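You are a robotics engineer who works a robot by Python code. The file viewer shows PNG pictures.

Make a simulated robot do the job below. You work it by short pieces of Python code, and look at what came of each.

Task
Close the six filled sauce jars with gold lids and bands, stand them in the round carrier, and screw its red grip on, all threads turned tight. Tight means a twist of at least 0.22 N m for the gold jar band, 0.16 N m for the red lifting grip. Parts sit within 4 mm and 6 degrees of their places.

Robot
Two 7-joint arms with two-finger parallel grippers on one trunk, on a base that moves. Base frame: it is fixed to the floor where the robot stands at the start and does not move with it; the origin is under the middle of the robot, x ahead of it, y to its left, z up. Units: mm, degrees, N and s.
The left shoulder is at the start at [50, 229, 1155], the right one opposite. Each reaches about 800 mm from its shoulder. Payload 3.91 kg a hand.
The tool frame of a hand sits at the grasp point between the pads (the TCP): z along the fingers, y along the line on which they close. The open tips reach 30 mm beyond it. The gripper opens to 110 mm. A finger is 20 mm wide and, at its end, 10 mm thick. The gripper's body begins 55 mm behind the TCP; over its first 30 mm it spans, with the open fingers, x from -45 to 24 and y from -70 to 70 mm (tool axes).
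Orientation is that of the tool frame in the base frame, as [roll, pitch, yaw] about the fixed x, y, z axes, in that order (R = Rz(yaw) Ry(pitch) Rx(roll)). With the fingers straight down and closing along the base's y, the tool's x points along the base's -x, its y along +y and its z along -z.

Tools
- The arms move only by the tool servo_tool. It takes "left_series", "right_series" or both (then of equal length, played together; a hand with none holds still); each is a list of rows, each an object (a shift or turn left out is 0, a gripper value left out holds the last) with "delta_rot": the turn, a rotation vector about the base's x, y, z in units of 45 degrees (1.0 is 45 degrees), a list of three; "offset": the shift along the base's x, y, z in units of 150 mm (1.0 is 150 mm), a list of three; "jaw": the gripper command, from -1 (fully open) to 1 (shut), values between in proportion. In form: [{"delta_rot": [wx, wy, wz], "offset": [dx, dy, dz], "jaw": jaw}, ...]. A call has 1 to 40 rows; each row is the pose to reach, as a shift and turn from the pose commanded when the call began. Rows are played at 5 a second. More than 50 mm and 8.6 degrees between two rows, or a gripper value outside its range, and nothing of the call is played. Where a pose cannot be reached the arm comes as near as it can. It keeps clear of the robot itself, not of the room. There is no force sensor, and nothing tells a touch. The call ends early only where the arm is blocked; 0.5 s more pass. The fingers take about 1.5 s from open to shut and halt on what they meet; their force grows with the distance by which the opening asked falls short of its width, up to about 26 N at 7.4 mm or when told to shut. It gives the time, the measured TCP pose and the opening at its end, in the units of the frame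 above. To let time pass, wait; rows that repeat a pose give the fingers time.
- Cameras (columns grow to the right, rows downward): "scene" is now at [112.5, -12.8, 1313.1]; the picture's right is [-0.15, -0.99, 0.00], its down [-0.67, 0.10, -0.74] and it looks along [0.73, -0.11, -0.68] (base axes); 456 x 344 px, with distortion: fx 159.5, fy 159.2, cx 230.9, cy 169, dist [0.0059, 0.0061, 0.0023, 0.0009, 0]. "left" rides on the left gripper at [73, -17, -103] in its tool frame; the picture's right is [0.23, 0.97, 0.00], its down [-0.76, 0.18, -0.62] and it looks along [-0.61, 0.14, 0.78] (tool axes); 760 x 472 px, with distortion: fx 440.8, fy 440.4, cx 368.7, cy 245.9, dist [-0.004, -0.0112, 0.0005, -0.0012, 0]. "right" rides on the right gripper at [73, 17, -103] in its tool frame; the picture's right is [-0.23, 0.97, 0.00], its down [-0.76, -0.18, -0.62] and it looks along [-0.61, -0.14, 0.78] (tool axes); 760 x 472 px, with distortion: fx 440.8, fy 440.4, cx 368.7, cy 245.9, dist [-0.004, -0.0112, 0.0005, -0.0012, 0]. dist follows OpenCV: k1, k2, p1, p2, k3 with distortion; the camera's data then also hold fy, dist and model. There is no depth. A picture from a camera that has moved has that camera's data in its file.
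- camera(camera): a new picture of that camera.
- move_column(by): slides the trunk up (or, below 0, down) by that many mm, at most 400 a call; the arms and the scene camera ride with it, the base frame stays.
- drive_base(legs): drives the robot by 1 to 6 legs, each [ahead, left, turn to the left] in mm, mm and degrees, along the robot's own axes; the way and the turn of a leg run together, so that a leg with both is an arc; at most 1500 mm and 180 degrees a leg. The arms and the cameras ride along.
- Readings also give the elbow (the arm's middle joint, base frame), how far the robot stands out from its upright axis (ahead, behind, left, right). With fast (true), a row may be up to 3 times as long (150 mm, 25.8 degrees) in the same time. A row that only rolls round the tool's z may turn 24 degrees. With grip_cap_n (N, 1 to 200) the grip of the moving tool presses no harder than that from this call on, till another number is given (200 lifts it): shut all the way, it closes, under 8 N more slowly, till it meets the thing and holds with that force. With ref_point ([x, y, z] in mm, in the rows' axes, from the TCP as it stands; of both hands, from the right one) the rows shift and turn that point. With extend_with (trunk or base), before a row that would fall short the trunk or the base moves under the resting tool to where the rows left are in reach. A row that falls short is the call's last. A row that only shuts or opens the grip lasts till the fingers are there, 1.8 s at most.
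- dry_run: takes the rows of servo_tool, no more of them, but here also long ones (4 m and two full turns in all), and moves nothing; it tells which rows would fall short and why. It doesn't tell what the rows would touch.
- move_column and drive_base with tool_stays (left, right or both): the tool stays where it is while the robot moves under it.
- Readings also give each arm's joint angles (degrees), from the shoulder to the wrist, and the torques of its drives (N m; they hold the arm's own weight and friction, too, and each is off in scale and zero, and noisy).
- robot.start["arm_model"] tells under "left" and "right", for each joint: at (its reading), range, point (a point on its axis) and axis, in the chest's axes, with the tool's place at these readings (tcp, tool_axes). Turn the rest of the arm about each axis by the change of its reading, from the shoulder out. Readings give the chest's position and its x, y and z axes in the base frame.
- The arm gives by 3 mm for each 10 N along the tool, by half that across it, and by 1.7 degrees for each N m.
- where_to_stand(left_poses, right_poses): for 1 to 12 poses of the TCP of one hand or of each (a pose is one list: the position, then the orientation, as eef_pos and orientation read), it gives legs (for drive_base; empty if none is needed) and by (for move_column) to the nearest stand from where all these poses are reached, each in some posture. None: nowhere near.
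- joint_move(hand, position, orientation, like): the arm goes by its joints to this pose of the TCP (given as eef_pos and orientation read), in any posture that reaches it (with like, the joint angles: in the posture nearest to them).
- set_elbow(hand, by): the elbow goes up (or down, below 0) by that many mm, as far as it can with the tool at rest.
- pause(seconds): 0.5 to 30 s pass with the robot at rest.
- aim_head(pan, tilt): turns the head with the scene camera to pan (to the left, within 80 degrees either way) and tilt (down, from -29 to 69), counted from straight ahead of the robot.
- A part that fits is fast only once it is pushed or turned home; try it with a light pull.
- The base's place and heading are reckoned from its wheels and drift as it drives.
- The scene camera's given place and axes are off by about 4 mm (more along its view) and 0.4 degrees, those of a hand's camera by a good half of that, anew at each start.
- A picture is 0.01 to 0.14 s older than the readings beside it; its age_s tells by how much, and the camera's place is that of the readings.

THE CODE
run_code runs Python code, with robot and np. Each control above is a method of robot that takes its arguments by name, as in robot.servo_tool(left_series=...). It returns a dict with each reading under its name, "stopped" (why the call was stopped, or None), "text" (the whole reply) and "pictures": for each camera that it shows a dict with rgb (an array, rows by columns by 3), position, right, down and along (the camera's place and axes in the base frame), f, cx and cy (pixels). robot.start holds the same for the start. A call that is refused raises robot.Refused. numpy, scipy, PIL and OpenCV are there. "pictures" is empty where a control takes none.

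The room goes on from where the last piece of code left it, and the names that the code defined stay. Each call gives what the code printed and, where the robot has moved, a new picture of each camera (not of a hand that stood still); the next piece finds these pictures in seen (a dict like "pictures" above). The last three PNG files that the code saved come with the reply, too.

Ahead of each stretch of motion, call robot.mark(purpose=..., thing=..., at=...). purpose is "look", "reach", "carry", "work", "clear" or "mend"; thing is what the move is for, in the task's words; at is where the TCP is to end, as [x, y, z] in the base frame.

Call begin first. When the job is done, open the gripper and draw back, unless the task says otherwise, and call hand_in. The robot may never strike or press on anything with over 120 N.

Request:
begin()

```text
The code runs in /workdir/runs/start0.
clock: 0.0
left_eef_pos: [470.4, 3.0, 1115.9]
left_orientation: [180.0, 0.0, 180.0]
left_opening: 110.1
left_joint angles: [107.4, 11.2, -86.6, 77.6, -74.6, 100.1, -111.7]
left_joint torques: [13.38, 2.53, 6.88, 0.55, 0.05, -0.17, -0.1]
left_elbow: [344.5, 272.9, 1249.4]
right_eef_pos: [372.3, -305.1, 1177.0]
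right_orientation: [180.0, 0.0, 179.8]
right_opening: 109.9
right_joint angles: [-17.0, 126.8, 38.0, 107.6, -51.7, 93.3, -143.5]
right_joint torques: [8.15, 6.58, 4.4, -3.34, 0.02, 0.03, -0.01]
right_elbow: [120.3, -468.4, 1335.3]
trunk travel left (down, up): [-375.0, 128.0]
robot x, y, heading: [-0.2, 0.6, -0.1]
stands out: [515.0, 295.0, 330.0, 544.0]
chest position: [-0.7, -0.3, 1155.4]
chest axes: [[1.0, 0.0, 0.0], [0.0, 1.0, 0.0], [0.0, 0.0, 1.0]]
head pan, tilt: [-8.7, 42.5]
at 0 s; pictures: scene, right, left
```

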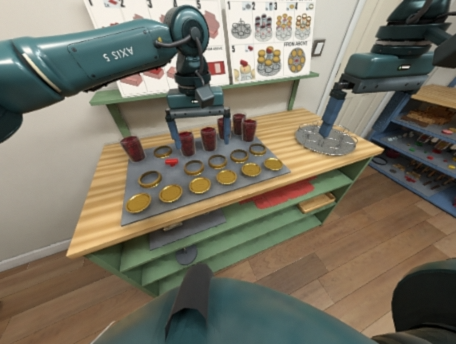

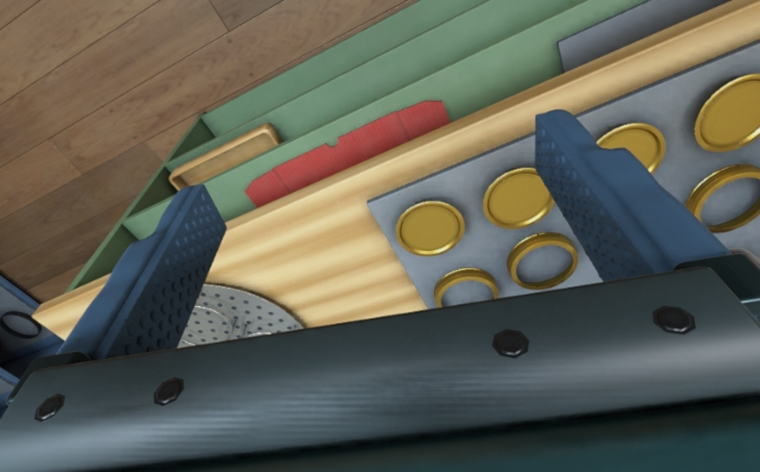

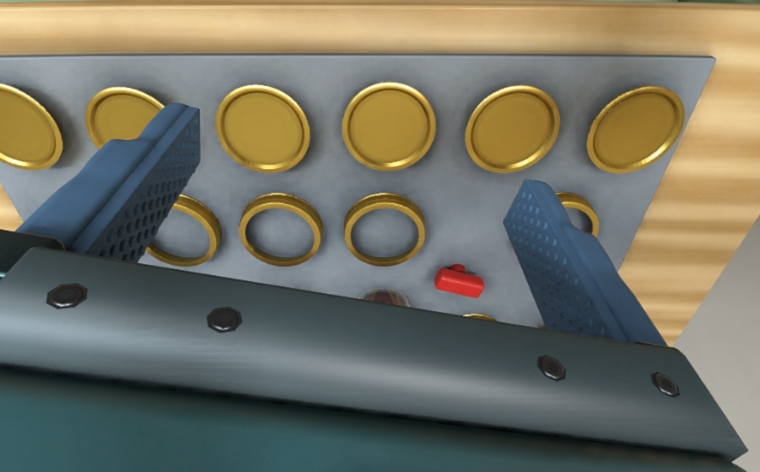

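```python
import numpy as np, cv2
from PIL import Image
print(robot.start.keys())
print(robot.start['text'])
for k,p in robot.start['pictures'].items():
    print(k,{a:(b if a!='rgb' else b.shape) for a,b in p.items()})
print(robot.start['arm_model'])
def save(img,name,s=1,box=None):
    if box is not None:
        img=img[box[1]:box[3],box[0]:box[2]]
    im=Image.fromarray(img).resize((int(img.shape[1]*s),int(img.shape[0]*s)),Image.LANCZOS); im.save(name)
sc=robot.start['pictures']['scene']['rgb']
save(sc,'a.png',5,(100,90,390,240))
save(sc,'b.png',6,(80,0,330,110))
```

```text
dict_keys(['stopped', 'text', 'clock', 'left_eef_pos', 'left_orientation', 'left_opening', 'left_joint angles', 'left_joint torques', 'left_elbow', 'right_eef_pos', 'right_orientation', 'right_opening', 'right_joint angles', 'right_joint torques', 'right_elbow', 'trunk travel left (down, up)', 'robot x, y, heading', 'stands out', 'chest position', 'chest axes', 'head pan, tilt', 'pictures', 'arm_model'])
clock: 0.0
left_eef_pos: [470.4, 3.0, 1115.9]
left_orientation: [180.0, 0.0, 180.0]
left_opening: 110.1
left_joint angles: [107.4, 11.2, -86.6, 77.6, -74.6, 100.1, -111.7]
left_joint torques: [13.38, 2.53, 6.88, 0.55, 0.05, -0.17, -0.1]
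left_elbow: [344.5, 272.9, 1249.4]
right_eef_pos: [372.3, -305.1, 1177.0]
right_orientation: [180.0, 0.0, 179.8]
right_opening: 109.9
right_joint angles: [-17.0, 126.8, 38.0, 107.6, -51.7, 93.3, -143.5]
right_joint torques: [8.15, 6.58, 4.4, -3.34, 0.02, 0.03, -0.01]
right_elbow: [120.3, -468.4, 1335.3]
trunk travel left (down, up): [-375.0, 128.0]
robot x, y, heading: [-0.2, 0.6, -0.1]
stands out: [515.0, 295.0, 330.0, 544.0]
chest position: [-0.7, -0.3, 1155.4]
chest axes: [[1.0, 0.0, 0.0], [0.0, 1.0, 0.0], [0.0, 0.0, 1.0]]
head pan, tilt: [-8.7, 42.5]
scene {'position': array([ 112.5,  -12.8, 1313.1]), 'right': array([-0.1515, -0.9885,  0.    ]), 'down': array([-0.6673,  0.1023, -0.7377]), 'along': array([ 0.7292, -0.1117, -0.6751]), 'f': 159.5, 'cx': 230.9, 'cy': 169.0, 'fy': 159.2, 'dist': array([0.0059, 0.0061, 0.0023, 0.0009, 0.    ]), 'model': 'radial', 'age_s': 0.047, 'rgb': (344, 456, 3)}
right {'position': array([ 299.5, -288.1, 1280.8]), 'right': array([2.301e-01, 9.732e-01, 5.000e-04]), 'down': array([ 0.7615, -0.1803,  0.6225]), 'along': array([ 0.6059, -0.1429, -0.7826]), 'f': 440.8, 'cx': 368.7, 'cy': 245.9, 'fy': 440.4, 'dist': array([-0.004 , -0.0112,  0.0005, -0.0012,  0.    ]), 'model': 'radial', 'age_s': 0.022, 'rgb': (472, 760, 3)}
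left {'position': array([ 398. ,  -13.8, 1219.5]), 'right': array([-2.273e-01,  9.739e-01, -2.000e-04]), 'down': array([0.7622, 0.1779, 0.6223]), 'along': array([ 0.6061,  0.1413, -0.7827]), 'f': 440.8, 'cx': 368.7, 'cy': 245.9, 'fy': 440.4, 'dist': array([-0.004 , -0.0112,  0.0005, -0.0012,  0.    ]), 'model': 'radial', 'age_s': 0.034, 'rgb': (472, 760, 3)}
{'left': {'at': [107.37, 11.18, -86.57, 77.6, -74.59, 100.08, -111.67], 'range': [[-66.0, 170.0], [-23.0, 147.0], [-147.0, 147.0], [2.0, 144.0], [-164.0, 164.0], [-115.0, 115.0], [-172.0, 172.0]], 'point': [[50.0, 164.6, 0.0], [50.0, 229.0, 0.0], [137.1, 247.0, 27.2], [343.6, 269.5, 93.1], [396.1, 189.7, 115.1], [470.3, 3.1, 150.8], [470.3, 3.0, 95.8]], 'axis': [[0.0, -1.0, 0.0], [-0.2985, 0.0, 0.9544], [-0.9363, -0.1938, -0.2928], [0.3091, -0.0588, -0.9492], [-0.3639, 0.9148, -0.1751], [0.9292, 0.3696, -0.0004], [0.0003, 0.0003, 1.0]], 'slides': [False, False, False, False, False, False, False], 'tcp': [470.3, 3.0, -39.2], 'tool_axes': [[-1.0, -0.0004, 0.0003], [-0.0004, 1.0, -0.0003], [-0.0003, -0.0003, -1.0]]}, 'right': {'at': [-16.97, 126.8, 38.04, 107.56, -51.68, 93.29, -143.45], 'range': [[-66.0, 170.0], [-23.0, 147.0], [-147.0, 147.0], [2.0, 144.0], [-164.0, 164.0], [-115.0, 115.0], [-172.0, 172.0]], 'point': [[50.0, -164.6, 0.0], [50.0, -229.0, 0.0], [66.3, -303.5, 53.3], [122.2, -469.8, 182.5], [208.0, -425.9, 200.4], [371.7, -304.8, 212.2], [371.8, -304.8, 157.2]], 'axis': [[0.0, -1.0, 0.0], [-0.9564, 0.0, 0.292], [0.1749, -0.8007, 0.573], [-0.4052, 0.4719, 0.7831], [0.8028, 0.5935, 0.0578], [-0.5945, 0.8041, -0.0003], [0.0004, 0.0, -1.0]], 'slides': [False, False, False, False, False, False, False], 'tcp': [371.8, -304.8, 22.2], 'tool_axes': [[-1.0, 0.0013, -0.0004], [0.0013, 1.0, 0.0], [0.0004, 0.0, -1.0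]]}}
at 0 s; pictures: a.png, b.png
```

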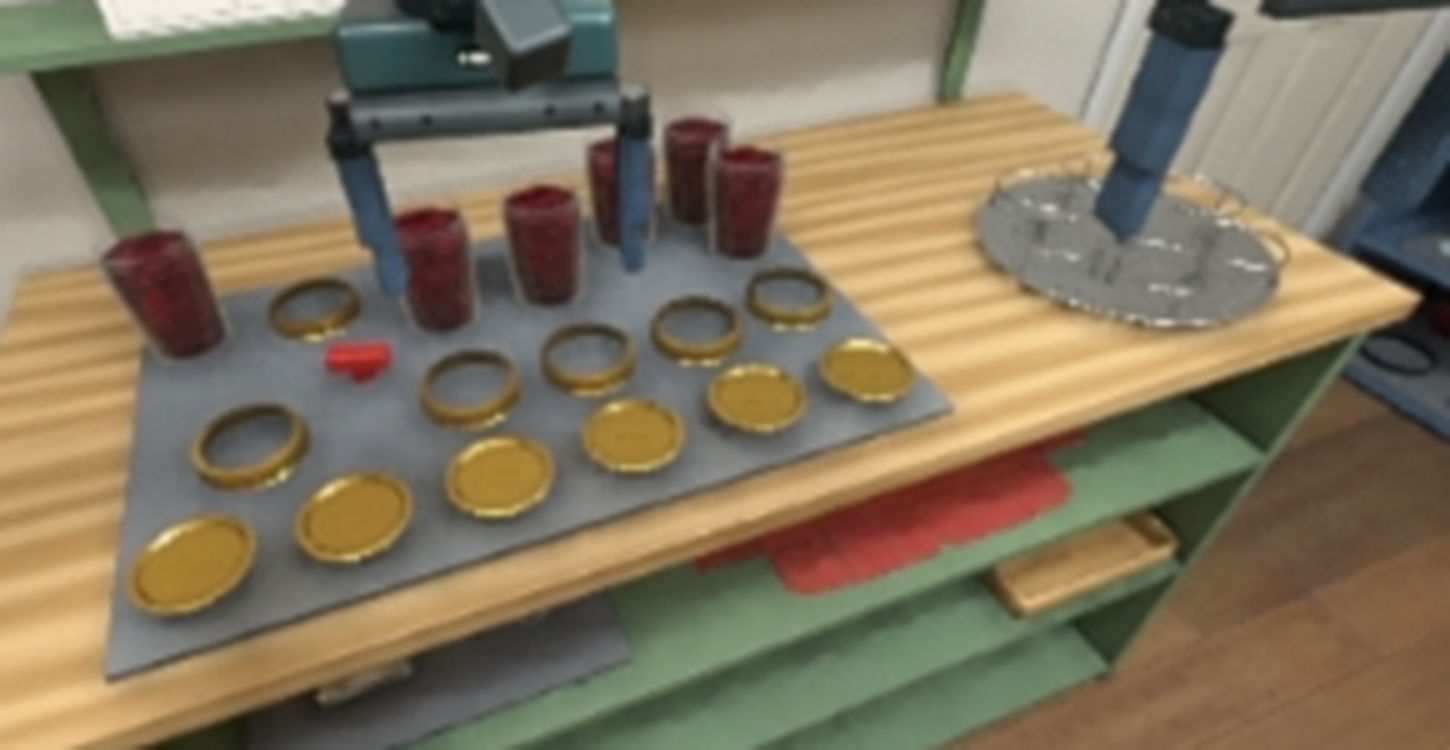

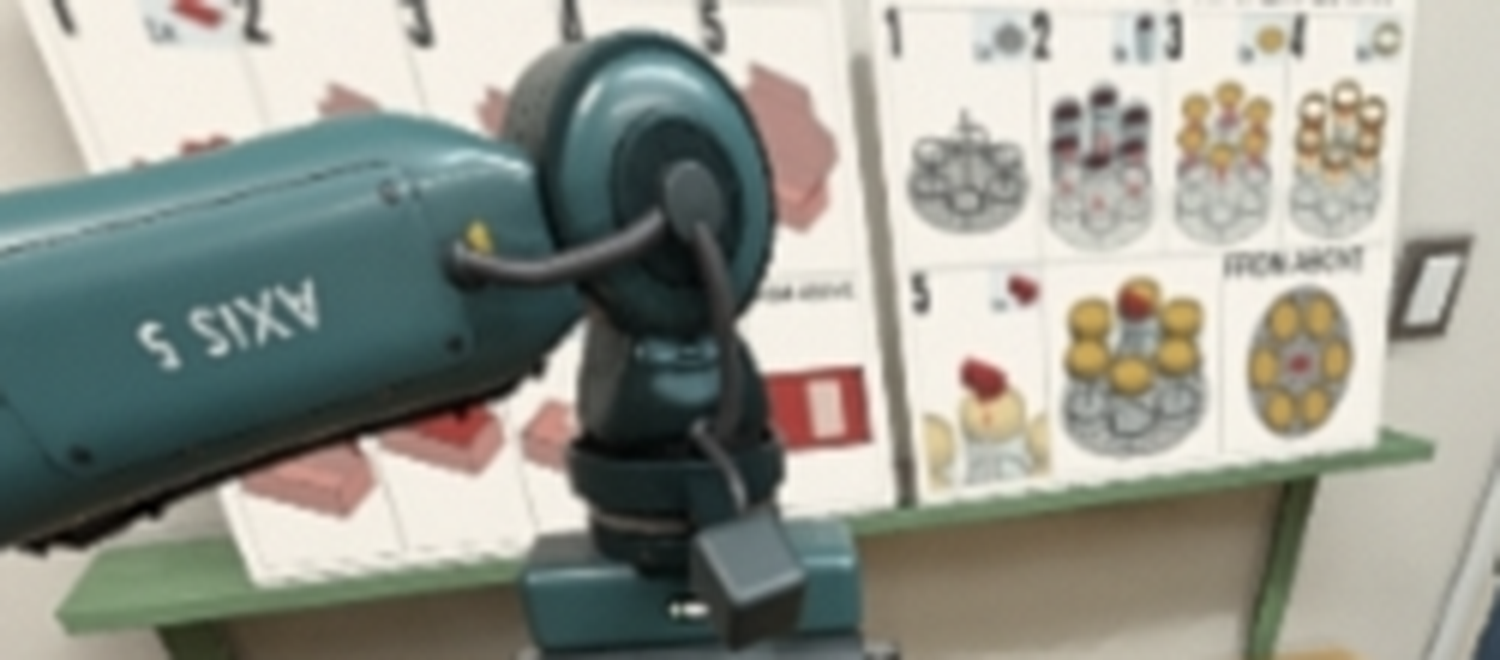

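```python
from scipy.spatial.transform import Rotation as Rot
from scipy.optimize import least_squares
def KD(p): return np.array([[p['f'],0,p['cx']],[0,p['fy'],p['cy']],[0,0,1.]]),np.array(p['dist'],float)
def Rc(p):
    M=np.array([p['right'],p['down'],p['along']],float)
    u,s,vt=np.linalg.svd(M); return u@vt
def ray(p,uv):
    K,D=KD(p); q=cv2.undistortPoints(np.array(uv,float).reshape(-1,1,2),K,D).reshape(-1,2)
    d=np.c_[q,np.ones(len(q))]@Rc(p); d/=np.linalg.norm(d,axis=1)[:,None]
    return d if np.ndim(uv)>1 else d[0]
def proj(p,X):
    K,D=KD(p); X=np.array(X,float); Y=(X.reshape(-1,3)-p['position'])@Rc(p).T
    q=cv2.projectPoints(Y,np.zeros(3),np.zeros(3),K,D)[0].reshape(-1,2)
    return q if X.ndim>1 else q[0]
def onz(p,uv,z):
    d=ray(p,uv); t=(z-p['position'][2])/d[...,2]
    return p['position']+d*np.asarray(t)[...,None]
def tri(obs):
    A=np.zeros((3,3));b=np.zeros(3)
    for p,uv in obs:
        d=ray(p,uv);M=np.eye(3)-np.outer(d,d);A+=M;b+=M@p['position']
    X=np.linalg.solve(A,b)
    return X,[np.round(proj(p,X)-uv,1) for p,uv in obs]
P0=robot.start['pictures']
S,L,R=P0['scene'],P0['left'],P0['right']
def s5(x,y): return np.array([100+(x+.5)/5-.5,90+(y+.5)/5-.5])
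print('matcorner left',tri([(S,s5(105,680)),(L,(716,57))]))
print('matcorner right',tri([(S,s5(955,408)),(R,(367,201))]))
print('lid0',tri([(S,s5(193,563)),(L,(636,128))]))
print('lid1',tri([(S,s5(353,516)),(L,(512,128))]))
print('lid2',tri([(S,s5(500,476)),(L,(389,126))]))
print('lid3',tri([(S,s5(632,434)),(L,(263,127))]))
print('lid5',tri([(S,s5(867,368)),(R,(430,227))]))
print('lid4',tri([(S,s5(755,397)),(R,(519,197))]))
print('grip',tri([(S,s5(358,356)),(L,(460,283))]))
save(L['rgb'],'a.png',2.5,(200,60,760,340))
save(R['rgb'],'b.png',2.5,(160,60,760,360))
```

```text
matcorner left (array([433.78072849, 311.77297022, 811.68773209]), [array([-0.1, -0. ]), array([-0.4, -0.3])])
matcorner right (array([ 587.06948011, -357.13398535,  821.61390902]), [array([0.2, 0.2]), array([0.7, 0.8])])
lid0 (array([504.23420437, 265.25625999, 834.87888582]), [array([0.2, 0.1]), array([0.6, 0.4])])
lid1 (array([531.87639901, 155.82026519, 832.94818504]), [array([0.6, 0.2]), array([2.1, 1.2])])
lid2 (array([554.89035069,  44.03578916, 834.88715213]), [array([0.6, 0. ]), array([2.2, 0.7])])
lid3 (array([576.26181276, -66.08952688, 845.74799376]), [array([ 0.7, -0.2]), array([3.2, 0.2])])
lid5 (array([ 630.59924512, -287.21229384,  840.57836701]), [array([0.2, 0.3]), array([0.8, 1.1])])
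lid4 (array([ 613.57561049, -178.15695105,  836.03568364]), [array([0.1, 0.2]), array([0.4, 0.5])])
grip (array([725.80482499, 175.44589893, 836.25811419]), [array([0.2, 0.1]), array([0.8, 0.6])])
at 0 s; pictures: a.png, b.png
```

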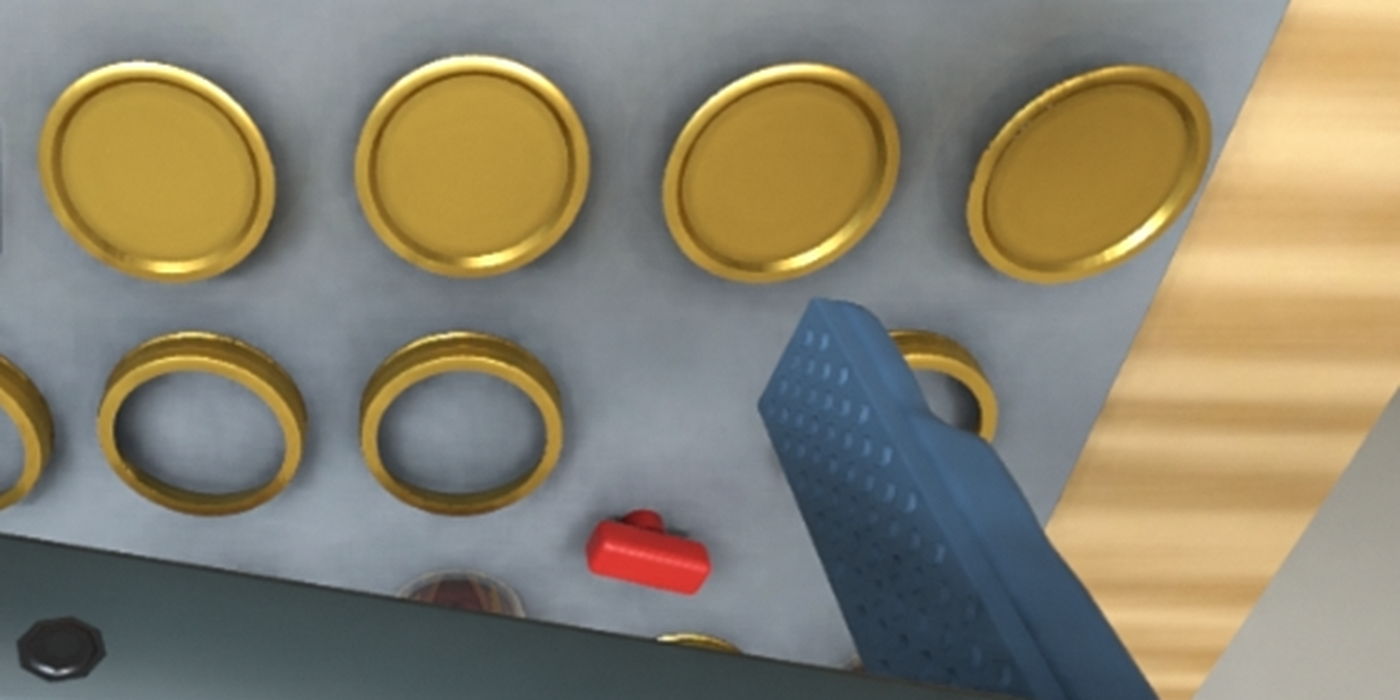

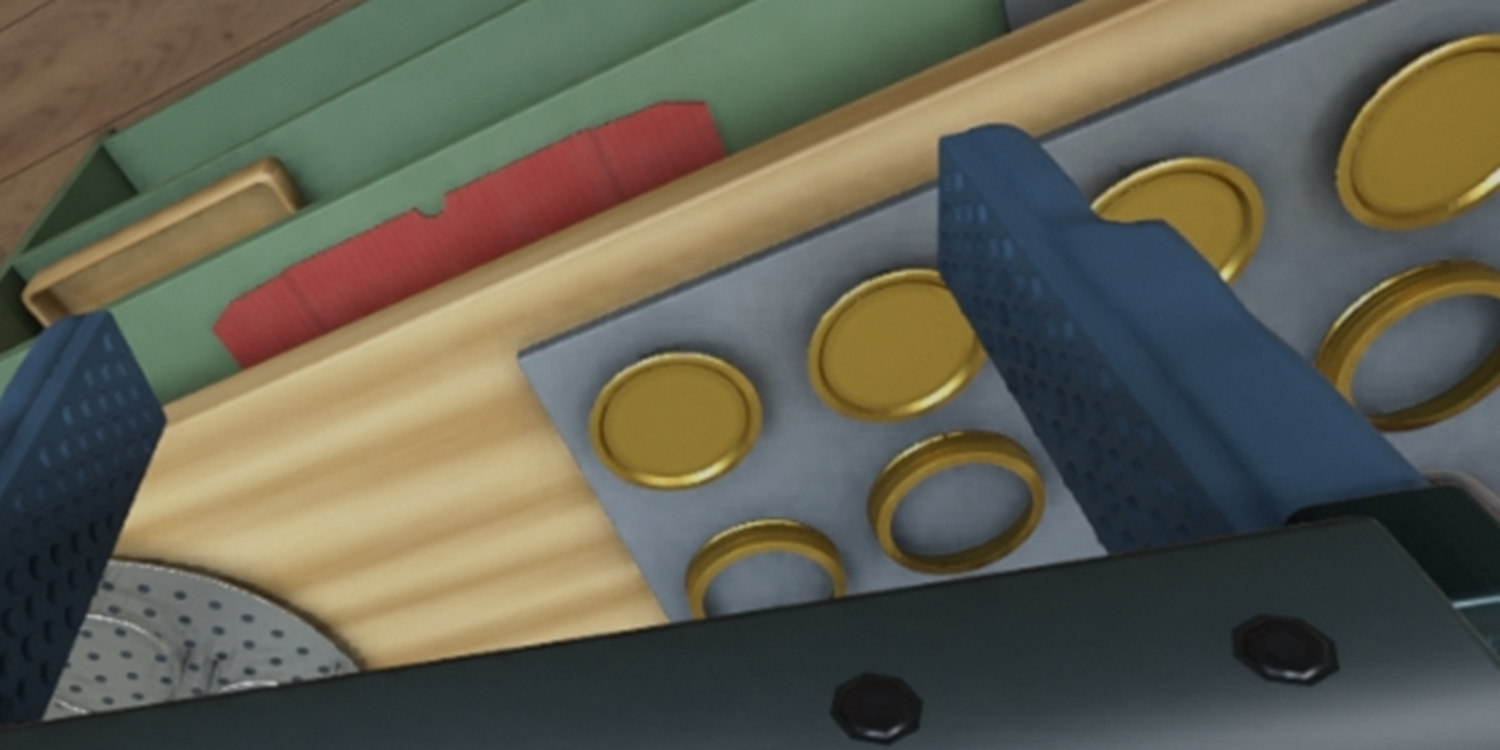

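```python
zt=820
pts={'jarA':(190,335),'jarB':(442,310),'jarC':(548,287),'jarD':(622,235),'jarE':(697,210),'jarF':(743,240),
'bandA':(252,452),'bandB':(315,314),'band2':(470,395),'band3':(589,365),'band4':(697,336),'band5':(788,303),'carrier':(1125,252),'carL':(977,225),'carR':(1280,280),
'tblFR':(1420,293),'tblBR':(1020,93),'tblBL':(22,277),'matBR':(770,215),'matFL':(105,680),'matFR':(955,408)}
for k,v in pts.items(): print(k,np.round(onz(S,s5(*v),zt)))
print(np.round(onz(S,(67,252),zt)))
save(S['rgb'],'a.png',3)
save(S['rgb'],'b.png',12,(285,110,385,170))
```

```text
jarA [808. 353. 820.]
jarB [812. 106. 820.]
jarC [837.  -5. 820.]
jarD [932. -97. 820.]
jarE [ 976. -196.  820.]
jarF [ 899. -236.  820.]
bandA [629. 256. 820.]
bandB [825. 235. 820.]
band2 [674.  75. 820.]
band3 [700. -37. 820.]
band4 [ 728. -148.  820.]
band5 [ 769. -253.  820.]
carrier [ 808. -659.  820.]
carL [ 890. -520.  820.]
carR [ 731. -791.  820.]
tblFR [ 687. -916.  820.]
tblBR [1260. -765.  820.]
tblBL [945. 562. 820.]
matBR [ 951. -281.  820.]
matFL [428. 306. 820.]
matFR [ 590. -358.  820.]
[367. 428. 820.]
at 0 s; pictures: a.png, b.png
```

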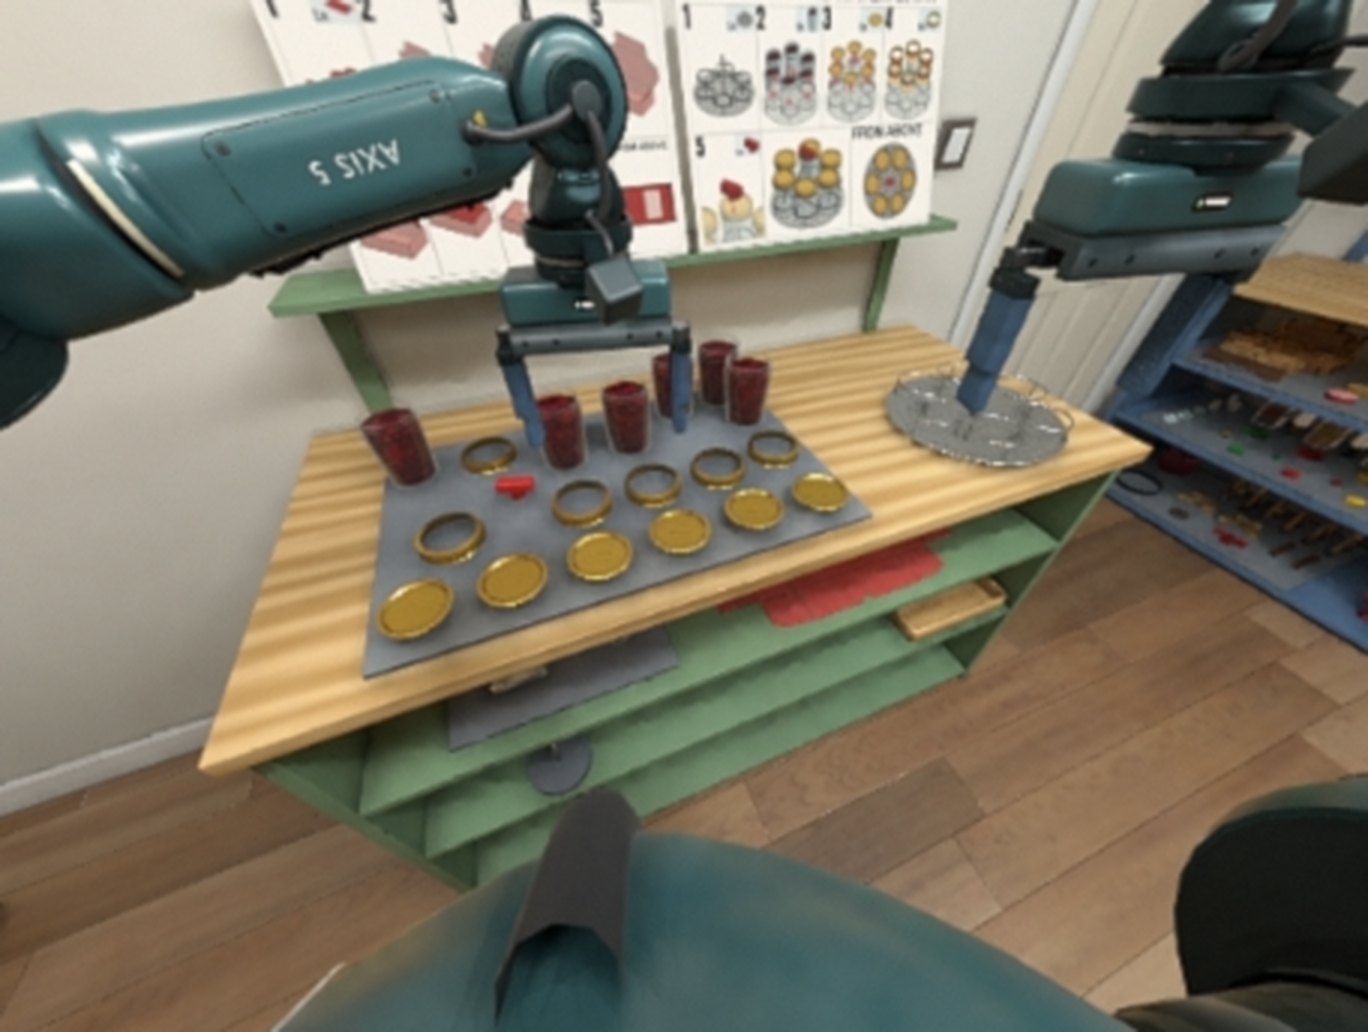

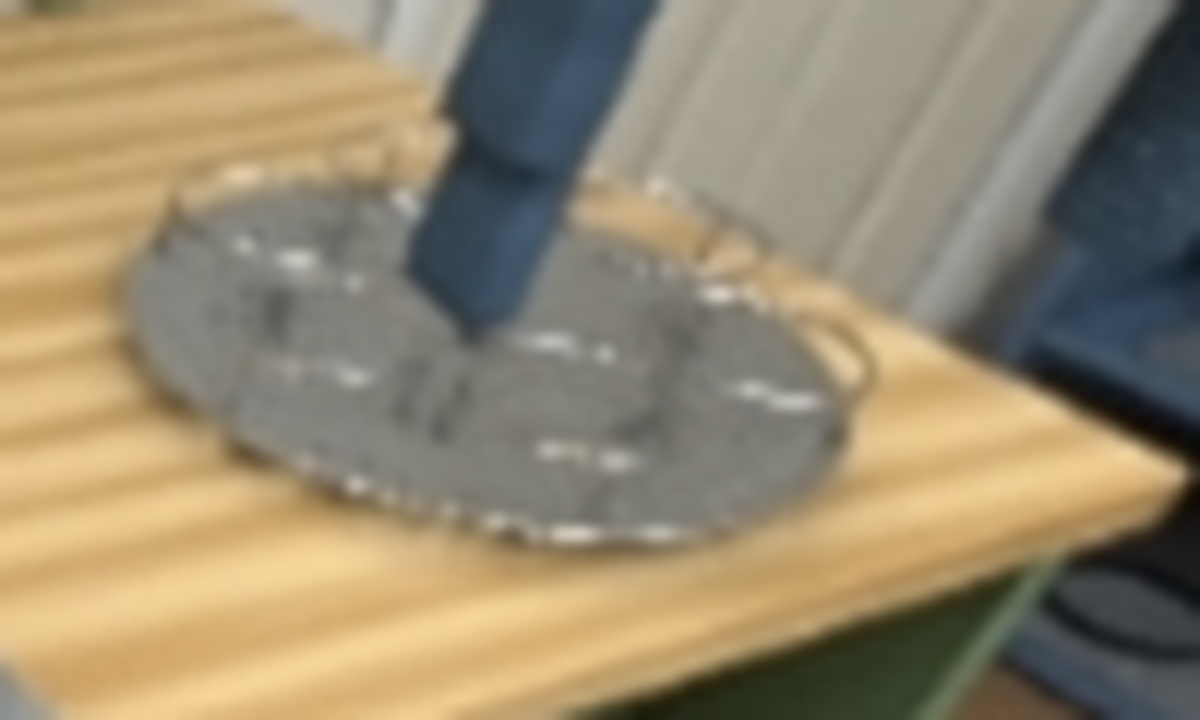

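```python
th0=np.radians(13.4)
nT=np.array([np.cos(th0),np.sin(th0),0]); tT=np.array([-np.sin(th0),np.cos(th0),0]); ez=np.array([0,0,1.])
def T(u,v,z): return nT*(456+u)+tT*v+ez*z
def uv(X): X=np.asarray(X); return np.array([X@nT-456,X@tT,X[2]])
def s3(x,y): return np.array([(x+.5)/3-.5,(y+.5)/3-.5])
print('floor corner R',uv(onz(S,s3(965,678),0)),'L',uv(onz(S,s3(475,890),0)))
print('under top R',uv(onz(S,s3(1115,475),785)))
# jar height
for b,t in [((442,310),(432,222)),((548,287),(542,198)),((190,335),(145,255)),((743,240),(750,158))]:
    B=onz(S,s5(*b),820); zs=np.arange(880,1000); e=[np.linalg.norm(proj(S,[B[0],B[1],z])-s5(*t)) for z in zs]; print(uv(B).round(),zs[np.argmin(e)],min(e))
for u in (250,350,400,450,500):
    try:
        r=robot.where_to_stand(right_poses=[list(T(u,-300,950))+[180,0,193.4]])
        print(u,r['text'])
    except Exception as e: print(u,e)
AM=robot.start['arm_model']
for h in AM:
    P=np.array(AM[h]['point']);print(h,np.linalg.norm(P[3]-P[1]),np.linalg.norm(P[5]-P[3]))
```

```text
floor corner R [    2.82078214 -1034.76930061     0.        ] L [ 27.16601889 318.67242716   0.        ]
under top R [ -11.28263307 -973.02623765  785.        ]
[358. -85. 820.] 921 1.8928398442671774
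[ 357. -199.  820.] 926 0.7597772437549084
[412. 156. 820.] 916 0.8655284404148045
[ 364. -437.  820.] 922 0.03413603448157368
250 legs: [[150.0, 0.0, 0.0], [0.0, 0.0, 30.0]]
by: 0.0
350 legs: [[150.0, 0.0, 0.0], [0.0, 0.0, 60.0]]
by: 0.0
400 legs: [[150.0, 0.0, 0.0], [0.0, 0.0, 60.0]]
by: 0.0
450 legs: [[225.0, -300.0, 0.0], [0.0, 0.0, 90.0]]
by: 0.0
500 legs: [[225.0, -300.0, 0.0], [0.0, 0.0, 90.0]]
by: 0.0
left 310.65868730811314 300.5846636140972
right 310.6504949295913 300.5949766712677
at 0 s; pictures: scene
```

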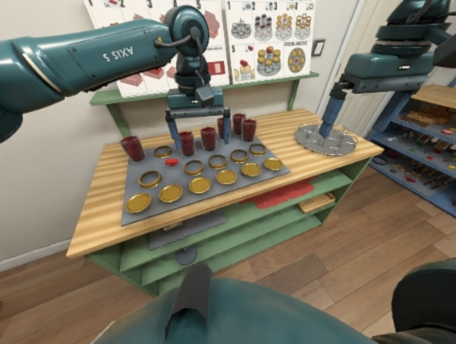

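```python
from scipy import ndimage as ndi
def rectify(p,z,c,half=70,s=6,ax=None):
    # top view of plane z round c; picture up = +ax, left = +left of ax
    ax=np.array([1,0,0.]) if ax is None else ax; lf=np.cross(ez,ax)
    hx,hy=(half,half) if np.isscalar(half) else half
    a=np.arange(hx,-hx,-1/s); b=np.arange(hy,-hy,-1/s)
    A,B=np.meshgrid(a,b,indexing='ij')
    X=np.array([c[0],c[1],z])+A[...,None]*ax+B[...,None]*lf
    Y=(X-p['position'])@Rc(p).T; x=Y[...,0]/Y[...,2]; y=Y[...,1]/Y[...,2]
    k1,k2,p1,p2,k3=p['dist']; r2=x*x+y*y; rad=1+k1*r2+k2*r2*r2
    xd=x*rad+2*p1*x*y+p2*(r2+2*x*x); yd=y*rad+p1*(r2+2*y*y)+2*p2*x*y
    mx=(p['f']*xd+p['cx']).astype('f4'); my=(p['fy']*yd+p['cy']).astype('f4'); mx[Y[...,2]<=0]=-1
    return cv2.remap(p['rgb'],mx,my,cv2.INTER_CUBIC)
def goldmask(img):
    f=img.astype(float); return (f[...,0]-f[...,2])/(f.sum(-1)+30)
def circ(xy):
    r=least_squares(lambda q:np.hypot(xy[:,0]-q[0],xy[:,1]-q[1])-q[2],[*xy.mean(0),40],loss='soft_l1',f_scale=.3); return r.x,np.std(r.fun)
def outline(p,seed,thr=.06):
    g=ndi.gaussian_filter(goldmask(p['rgb']),.6); s=4
    G=cv2.resize(g,None,fx=s,fy=s,interpolation=cv2.INTER_LINEAR)>thr
    G=ndi.binary_fill_holes(ndi.binary_closing(G,iterations=3)); lab,_=ndi.label(G); m=lab==lab[int(seed[1]*s),int(seed[0]*s)]
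    c=max(cv2.findContours(m.astype('u1'),0,1)[0],key=len)[:,0].astype(float); return (c+.5)/s-.5
for p,sd in [(L,(636,128)),(L,(512,128)),(L,(389,126)),(L,(263,127)),(R,(430,227)),(L,(384,232)),(L,(281,232)),(R,(543,262))]:
    try:
        c=outline(p,sd); q,e=circ(onz(p,c,835)[:,:2]); print(sd,q.round(1),round(e,2),uv([q[0],q[1],0]).round(1))
    except Exception as ex: print(sd,ex)
save(L['rgb'],'a.png',7,(325,70,495,310))
save(S['rgb'],'b.png',9,(150,0,250,160))
```

```text
(636, 128) [923.8  79.6 479.9] 42.82 [ 461.1 -136.7    0. ]
(512, 128) [533.9 153.6  44. ] 0.21 [98.9 25.7  0. ]
(389, 126) [557.9  42.4  43.8] 0.68 [ 96.5 -88.1   0. ]
(263, 127) [586.3 -70.   43.9] 0.61 [  98.1 -204.     0. ]
(430, 227) [ 636.4 -288.9   43.8] 0.37 [  96.1 -428.5    0. ]
(384, 232) [672.4  67.3  48.4] 1.91 [213.7 -90.3   0. ]
(281, 232) [697.8 -42.2  48.6] 1.97 [ 213.  -202.8    0. ]
(543, 262) [ 724.6 -150.9   49.8] 2.45 [ 213.9 -314.8    0. ]
at 0 s; pictures: a.png, b.png
```

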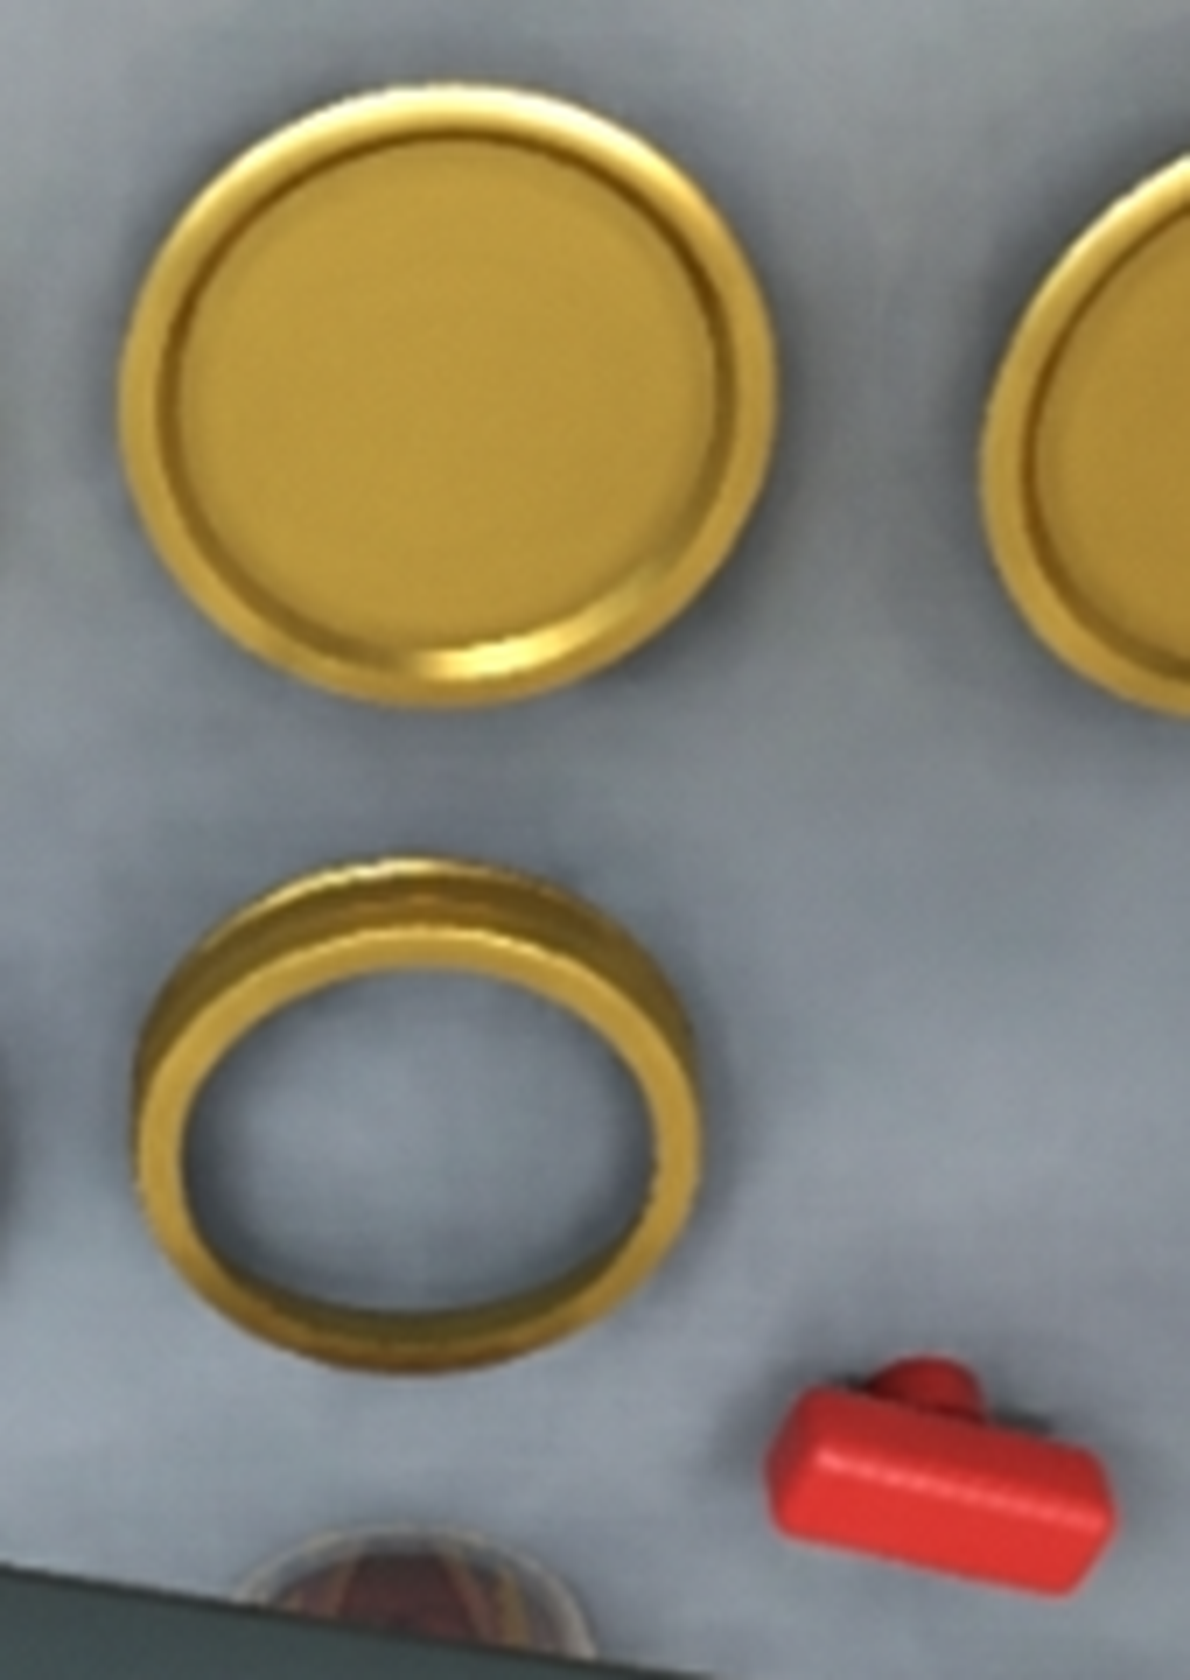

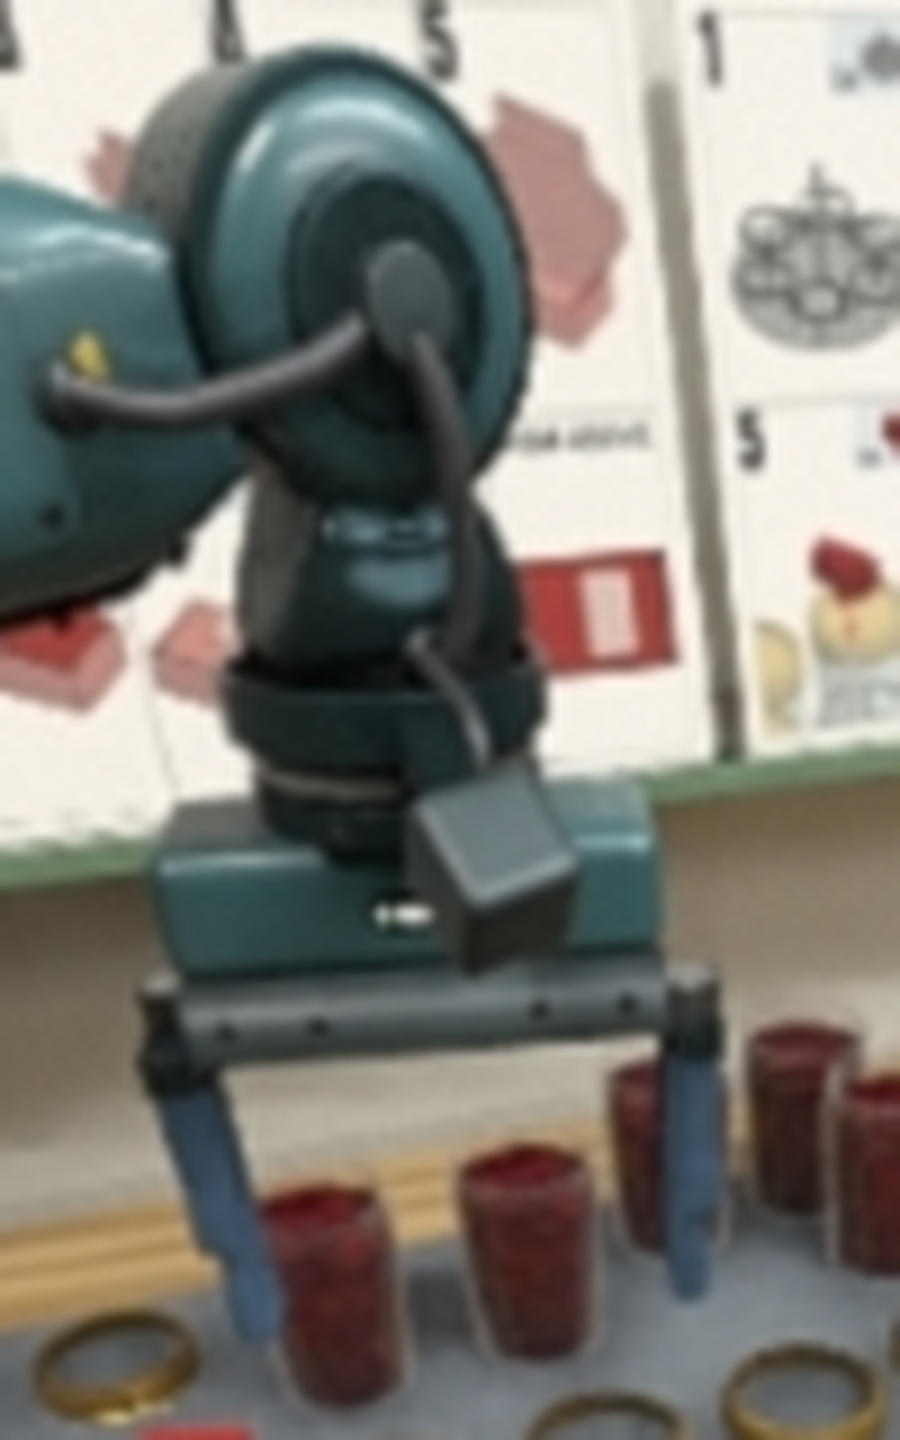

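```python
def rv(v): return Rot.from_rotvec(np.asarray(v,float)).as_matrix()
def Rz(a): return rv([0,0,np.radians(a)])
def eul(M): return Rot.from_matrix(M).as_euler('xyz',degrees=True)
def mat(e): return Rot.from_euler('xyz',e,degrees=True).as_matrix()
def fk(h,q):
    m=AM[h]; Rr=np.eye(3); t=np.zeros(3); pts=[]
    for i in range(7):
        a=np.array(m['axis'][i]);a=a/np.linalg.norm(a);p=np.array(m['point'][i])
        pts.append(Rr@p+t); Ri=rv(a*np.radians(q[i]-m['at'][i])); t=t+Rr@(p-Ri@p); Rr=Rr@Ri
    return Rr@np.array(m['tcp'])+t,Rr@np.array(m['tool_axes']).T,np.array(pts)
def ik(h,p,M,q0,w=.02,elb=None):
    lo,hi=np.array(AM[h]['range']).T
    def f(q):
        a,B,pts=fk(h,q); r=[a-p,200*Rot.from_matrix(B@M.T).as_rotvec(),w*(q-q0)]
        if elb is not None: r.append([.05*(pts[3][2]-elb)])
        return np.concatenate(r)
    r=least_squares(f,np.clip(q0,lo+3.1,hi-3.1),bounds=(lo+3,hi-3)); return r.x,np.linalg.norm(r.fun[:6])
def down(yaw): return mat([180,0,yaw])
def side(psi,tau):
    z=np.array([np.cos(np.radians(psi))*np.cos(np.radians(tau)),np.sin(np.radians(psi))*np.cos(np.radians(tau)),-np.sin(np.radians(tau))])
    y=np.array([np.sin(np.radians(psi)),-np.cos(np.radians(psi)),0]); return np.c_[np.cross(y,z),y,z]
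def rel(u,v,z,vr,ur=-315,sk=0,zc=1100): return Rz(-sk)@np.array([u-ur,v-vr,z-zc])
qL=np.array(AM['left']['at']);qR=np.array(AM['right']['at'])
np.set_printoptions(precision=2,suppress=True,linewidth=160)
rng=np.random.default_rng(0)
vr=-420
for nm,p,M in [('F',rel(356,-438,875,vr),side(0,12)),('E',rel(440,-417,875,vr),side(0,12)),('spot1',rel(110,-565,875,vr),side(-30,12)),('spot2',rel(110,-435,875,vr),side(-30,12))]:
    for elb in (-150,-80,0):
        for q0 in ([60,20,-60,70,0,0,0],[60,20,-60,70,-90,-30,0],[60,20,-60,70,90,30,-90]):
            q,e=ik('left',p,M,np.array(q0,float),w=.002,elb=elb)
            if e<2: print(nm,elb,q.round(),round(e,1),fk('left',q)[2][3].round())
for nm,p,M in [('lid',rel(96,-428,852,vr),down(180)),('band',rel(214,-425,852,vr),down(180)),('band2',rel(214,-314,852,vr),down(180)),('spot1',rel(110,-565,950,vr),down(180)),('spot2',rel(110,-435,950,vr),down(180))]:
    q,e=ik('right',p,M,qR); print(nm,q.round(),round(e,1),fk('right',q)[2][3].round())
```

```text
F -150 [ 60.   4. -79.  66. -19. -60. -91.] 0.0 [ 322.  232. -150.]
F -150 [ 60.   4. -79.  66. -19. -60. -91.] 0.0 [ 322.  232. -150.]
F -150 [ 60.   4. -79.  66. -19. -60. -91.] 0.0 [ 322.  232. -150.]
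F -80 [  76.    4. -105.   66.   -3.  -63.  -73.] 0.0 [350. 229. -80.]
F -80 [  76.    4. -105.   66.   -3.  -63.  -73.] 0.0 [350. 229. -80.]
F -80 [  76.    4. -105.   66.   -3.  -63.  -73.] 0.0 [350. 229. -80.]
F 0 [  93.   -6. -136.   66.   17.  -61.  -51.] 0.0 [357. 181.  -0.]
F 0 [  93.   -6. -136.   66.   17.  -61.  -51.] 0.0 [357. 181.  -0.]
F 0 [  93.   -6. -136.   66.   17.  -61.  -51.] 0.0 [357. 181.  -0.]
E -150 [  57.  -12.  -43.   33.  -44.  -33. -102.] 0.0 [ 312.  154. -150.]
E -150 [  57.  -12.  -42.   33.  -44.  -33. -102.] 0.0 [ 311.  153. -150.]
E -150 [  57.  -12.  -43.   33.  -44.  -33. -102.] 0.0 [ 312.  154. -150.]
E -80 [  76.   -7. -109.   33.    1.  -40.  -72.] 0.0 [345. 173. -80.]
E -80 [  76.   -7. -109.   33.    1.  -40.  -72.] 0.0 [345. 173. -80.]
E -80 [  76.   -7. -109.   33.    1.  -40.  -72.] 0.0 [345. 173. -80.]
E 0 [  85.  -13. -144.   33.   24.  -38.  -55.] 0.2 [347. 147. -44.]
E 0 [  85.  -13. -144.   33.   24.  -38.  -55.] 0.2 [347. 147. -44.]
E 0 [  85.  -13. -144.   33.   24.  -38.  -55.] 0.2 [347. 147. -44.]
spot1 -150 [  62.    6. -101.  106.  -20.  -74.  -88.] 0.0 [ 322.  241. -150.]
spot1 -150 [  62.    6. -101.  106.  -20.  -74.  -88.] 0.0 [ 322.  241. -150.]
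spot1 -150 [  62.    6. -101.  106.  -20.  -74.  -88.] 0.0 [ 322.  241. -150.]
spot1 -80 [  77.    1. -115.  106.  -12.  -78.  -73.] 0.0 [350. 216. -80.]
spot1 -80 [  77.    1. -115.  106.  -12.  -78.  -73.] 0.0 [350. 216. -80.]
spot1 -80 [  77.    1. -115.  106.  -12.  -78.  -73.] 0.0 [350. 216. -80.]
spot1 0 [  92.   -9. -128.  106.   -2.  -81.  -53.] 0.0 [354. 167.  -0.]
spot1 0 [  92.   -9. -128.  106.   -2.  -81.  -53.] 0.0 [354. 167.  -0.]
spot1 0 [  92.   -9. -128.  106.   -2.  -81.  -53.] 0.0 [354. 167.  -0.]
spot2 -150 [ 57.  32. -98. 124. -26. -66. -91.] 0.0 [ 279.  376. -150.]
spot2 -150 [ 57.  32. -98. 124. -26. -66. -91.] 0.0 [ 279.  376. -150.]
spot2 -150 [ 57.  32. -98. 124. -26. -66. -91.] 0.0 [ 279.  376. -150.]
spot2 -80 [  75.   27. -117.  124.  -24.  -73.  -74.] 0.0 [323. 353. -80.]
spot2 -80 [  75.   27. -117.  124.  -24.  -73.  -74.] 0.0 [323. 353. -80.]
spot2 -80 [  75.   27. -117.  124.  -24.  -73.  -74.] 0.0 [323. 353. -80.]
spot2 0 [  93.   15. -134.  124.  -18.  -80.  -55.] 0.0 [353. 297.  -0.]
spot2 0 [  93.   15. -134.  124.  -18.  -80.  -55.] 0.0 [353. 297.  -0.]
spot2 0 [  93.   15. -134.  124.  -18.  -80.  -55.] 0.0 [353. 297.  -0.]
lid [ -63.  144.   54.  122.  -82.   45. -102.] 110.7 [ 287. -398.  108.]
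band [ -63.  144.   52.  109.  -77.   41. -116.] 150.0 [ 287. -398.  107.]
band2 [ -63.  144.   56.  114.  -80.   35. -109.] 226.7 [ 287. -398.  108.]
spot1 [ -60.  144.   61.  109.  -70.   73. -116.] 0.0 [ 282. -397.  120.]
spot2 [ -63.  144.   68.  116.  -74.   61. -106.] 82.9 [ 287. -396.  112.]
at 0 s; pictures: none, as the robot has not moved
```

```python
lo,hi=np.array(AM['right']['range']).T
for nm,p,M in [('lid',rel(96,-428,852,vr),down(180)),('band2',rel(214,-314,852,vr),down(180)),('spot1',rel(110,-565,950,vr),down(180)),('spot2',rel(110,-435,950,vr),down(180))]:
    for elb in (-60,30):
        seen_=[]
        for k in range(10):
            q,e=ik('right',p,M,rng.uniform(lo,hi),w=.002,elb=elb)
            if e<2 and not any(np.abs(q-s).max()<10 for s in seen_):
                seen_.append(q); print(nm,elb,q.round(),round(e,1),fk('right',q)[2][3].round())
```

```text
lid -60 [ 78.  17. -87.  99.  79. -91.  81.] 0.0 [ 346. -301.  -60.]
lid -60 [  78.   17.  -87.   99. -101.   91.  -99.] 0.0 [ 346. -302.  -60.]
lid 30 [  97.   15. -108.   99.   94.  -73.   82.] 0.0 [ 353. -290.   30.]
lid 30 [  97.   15. -108.   99.  -86.   73.  -98.] 0.0 [ 353. -290.   30.]
band2 30 [  97.  -20. -128.   40.  127.  -72.   51.] 0.0 [ 335. -108.   25.]
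band2 30 [  98.  -20. -128.   40.  -53.   72. -129.] 0.0 [ 335. -108.   25.]
spot1 -60 [  75.   37.  -64.  109.  -97.  110. -112.] 0.0 [ 302. -400.  -60.]
spot1 -60 [  75.   37.  -64.  109.   83. -110.   68.] 0.0 [ 302. -400.  -60.]
spot1 30 [  97.   41.  -91.  109.  -84.   91. -112.] 0.0 [ 296. -416.   30.]
spot1 30 [ 97.  41. -91. 109.  96. -92.  68.] 0.0 [ 296. -416.   30.]
spot1 30 [ -63.  143.   64.  109.  -72.   75. -115.] 0.1 [ 284. -401.  109.]
spot2 -60 [  77.   14.  -68.   97.   79. -110.   78.] 0.0 [ 349. -288.  -60.]
spot2 30 [ 96.  18. -90.  97.  96. -92.  79.] 0.0 [ 350. -306.   30.]
spot2 30 [  96.   18.  -90.   97.  -84.   92. -101.] 0.0 [ 349. -306.   30.]
at 0 s; pictures: none, as the robot has not moved
```

```python
res=set()
for v in range(-700,200,75):
  for u in (330,420):
    r=robot.where_to_stand(right_poses=[list(T(u,v,950))+[180,0,193.4]],left_poses=[list(T(u-30,v+400,950))+[180,0,193.4]])
    lg=r.get('legs')
    if lg: res.add((round(uv([lg[0][0],lg[0][1],0])[0]),round(uv([lg[0][0],lg[0][1],0])[1]),lg[-1][2]))
print(sorted(res))
```

```text
[(10, 660, 0.0), (83, 643, 0.0), (246, 681, -15.0)]
at 0 s; pictures: scene
```

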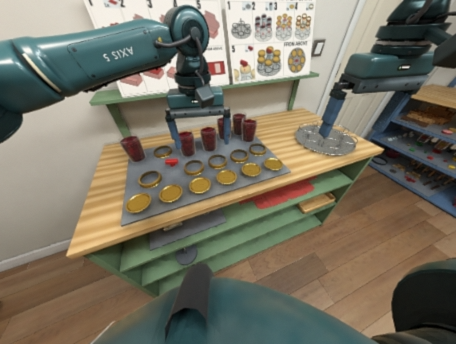

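```python
for p,q in [(L,(30,56)),(L,(380,55)),(L,(714,57)),(R,(368,201)),(R,(750,46)),(L,(700,6)),(R,(45,304)),(R,(230,222)),(R,(690,16))]:
    print(q,uv(onz(p,q,820)).round(1))
save(rectify(L,820,T(150,-50,0),(180,330),2,nT),'a.png')
save(rectify(R,820,T(130,-500,0),(180,420),2,nT),'b.png')
```

```text
(30, 56) [  33.4 -399.8  820. ]
(380, 55) [ 35.2 -96.4 820. ]
(714, 57) [ 36.2 195.1 820. ]
(368, 201) [  32.4 -483.1  820. ]
(750, 46) [ 39.5 -60.7 820. ]
(700, 6) [ -3.7 164.7 820. ]
(45, 304) [ -22.5 -996.7  820. ]
(230, 222) [ -18.7 -655.1  820. ]
(690, 16) [ -16.5 -114.4  820. ]
at 0 s; pictures: a.png, b.png
```

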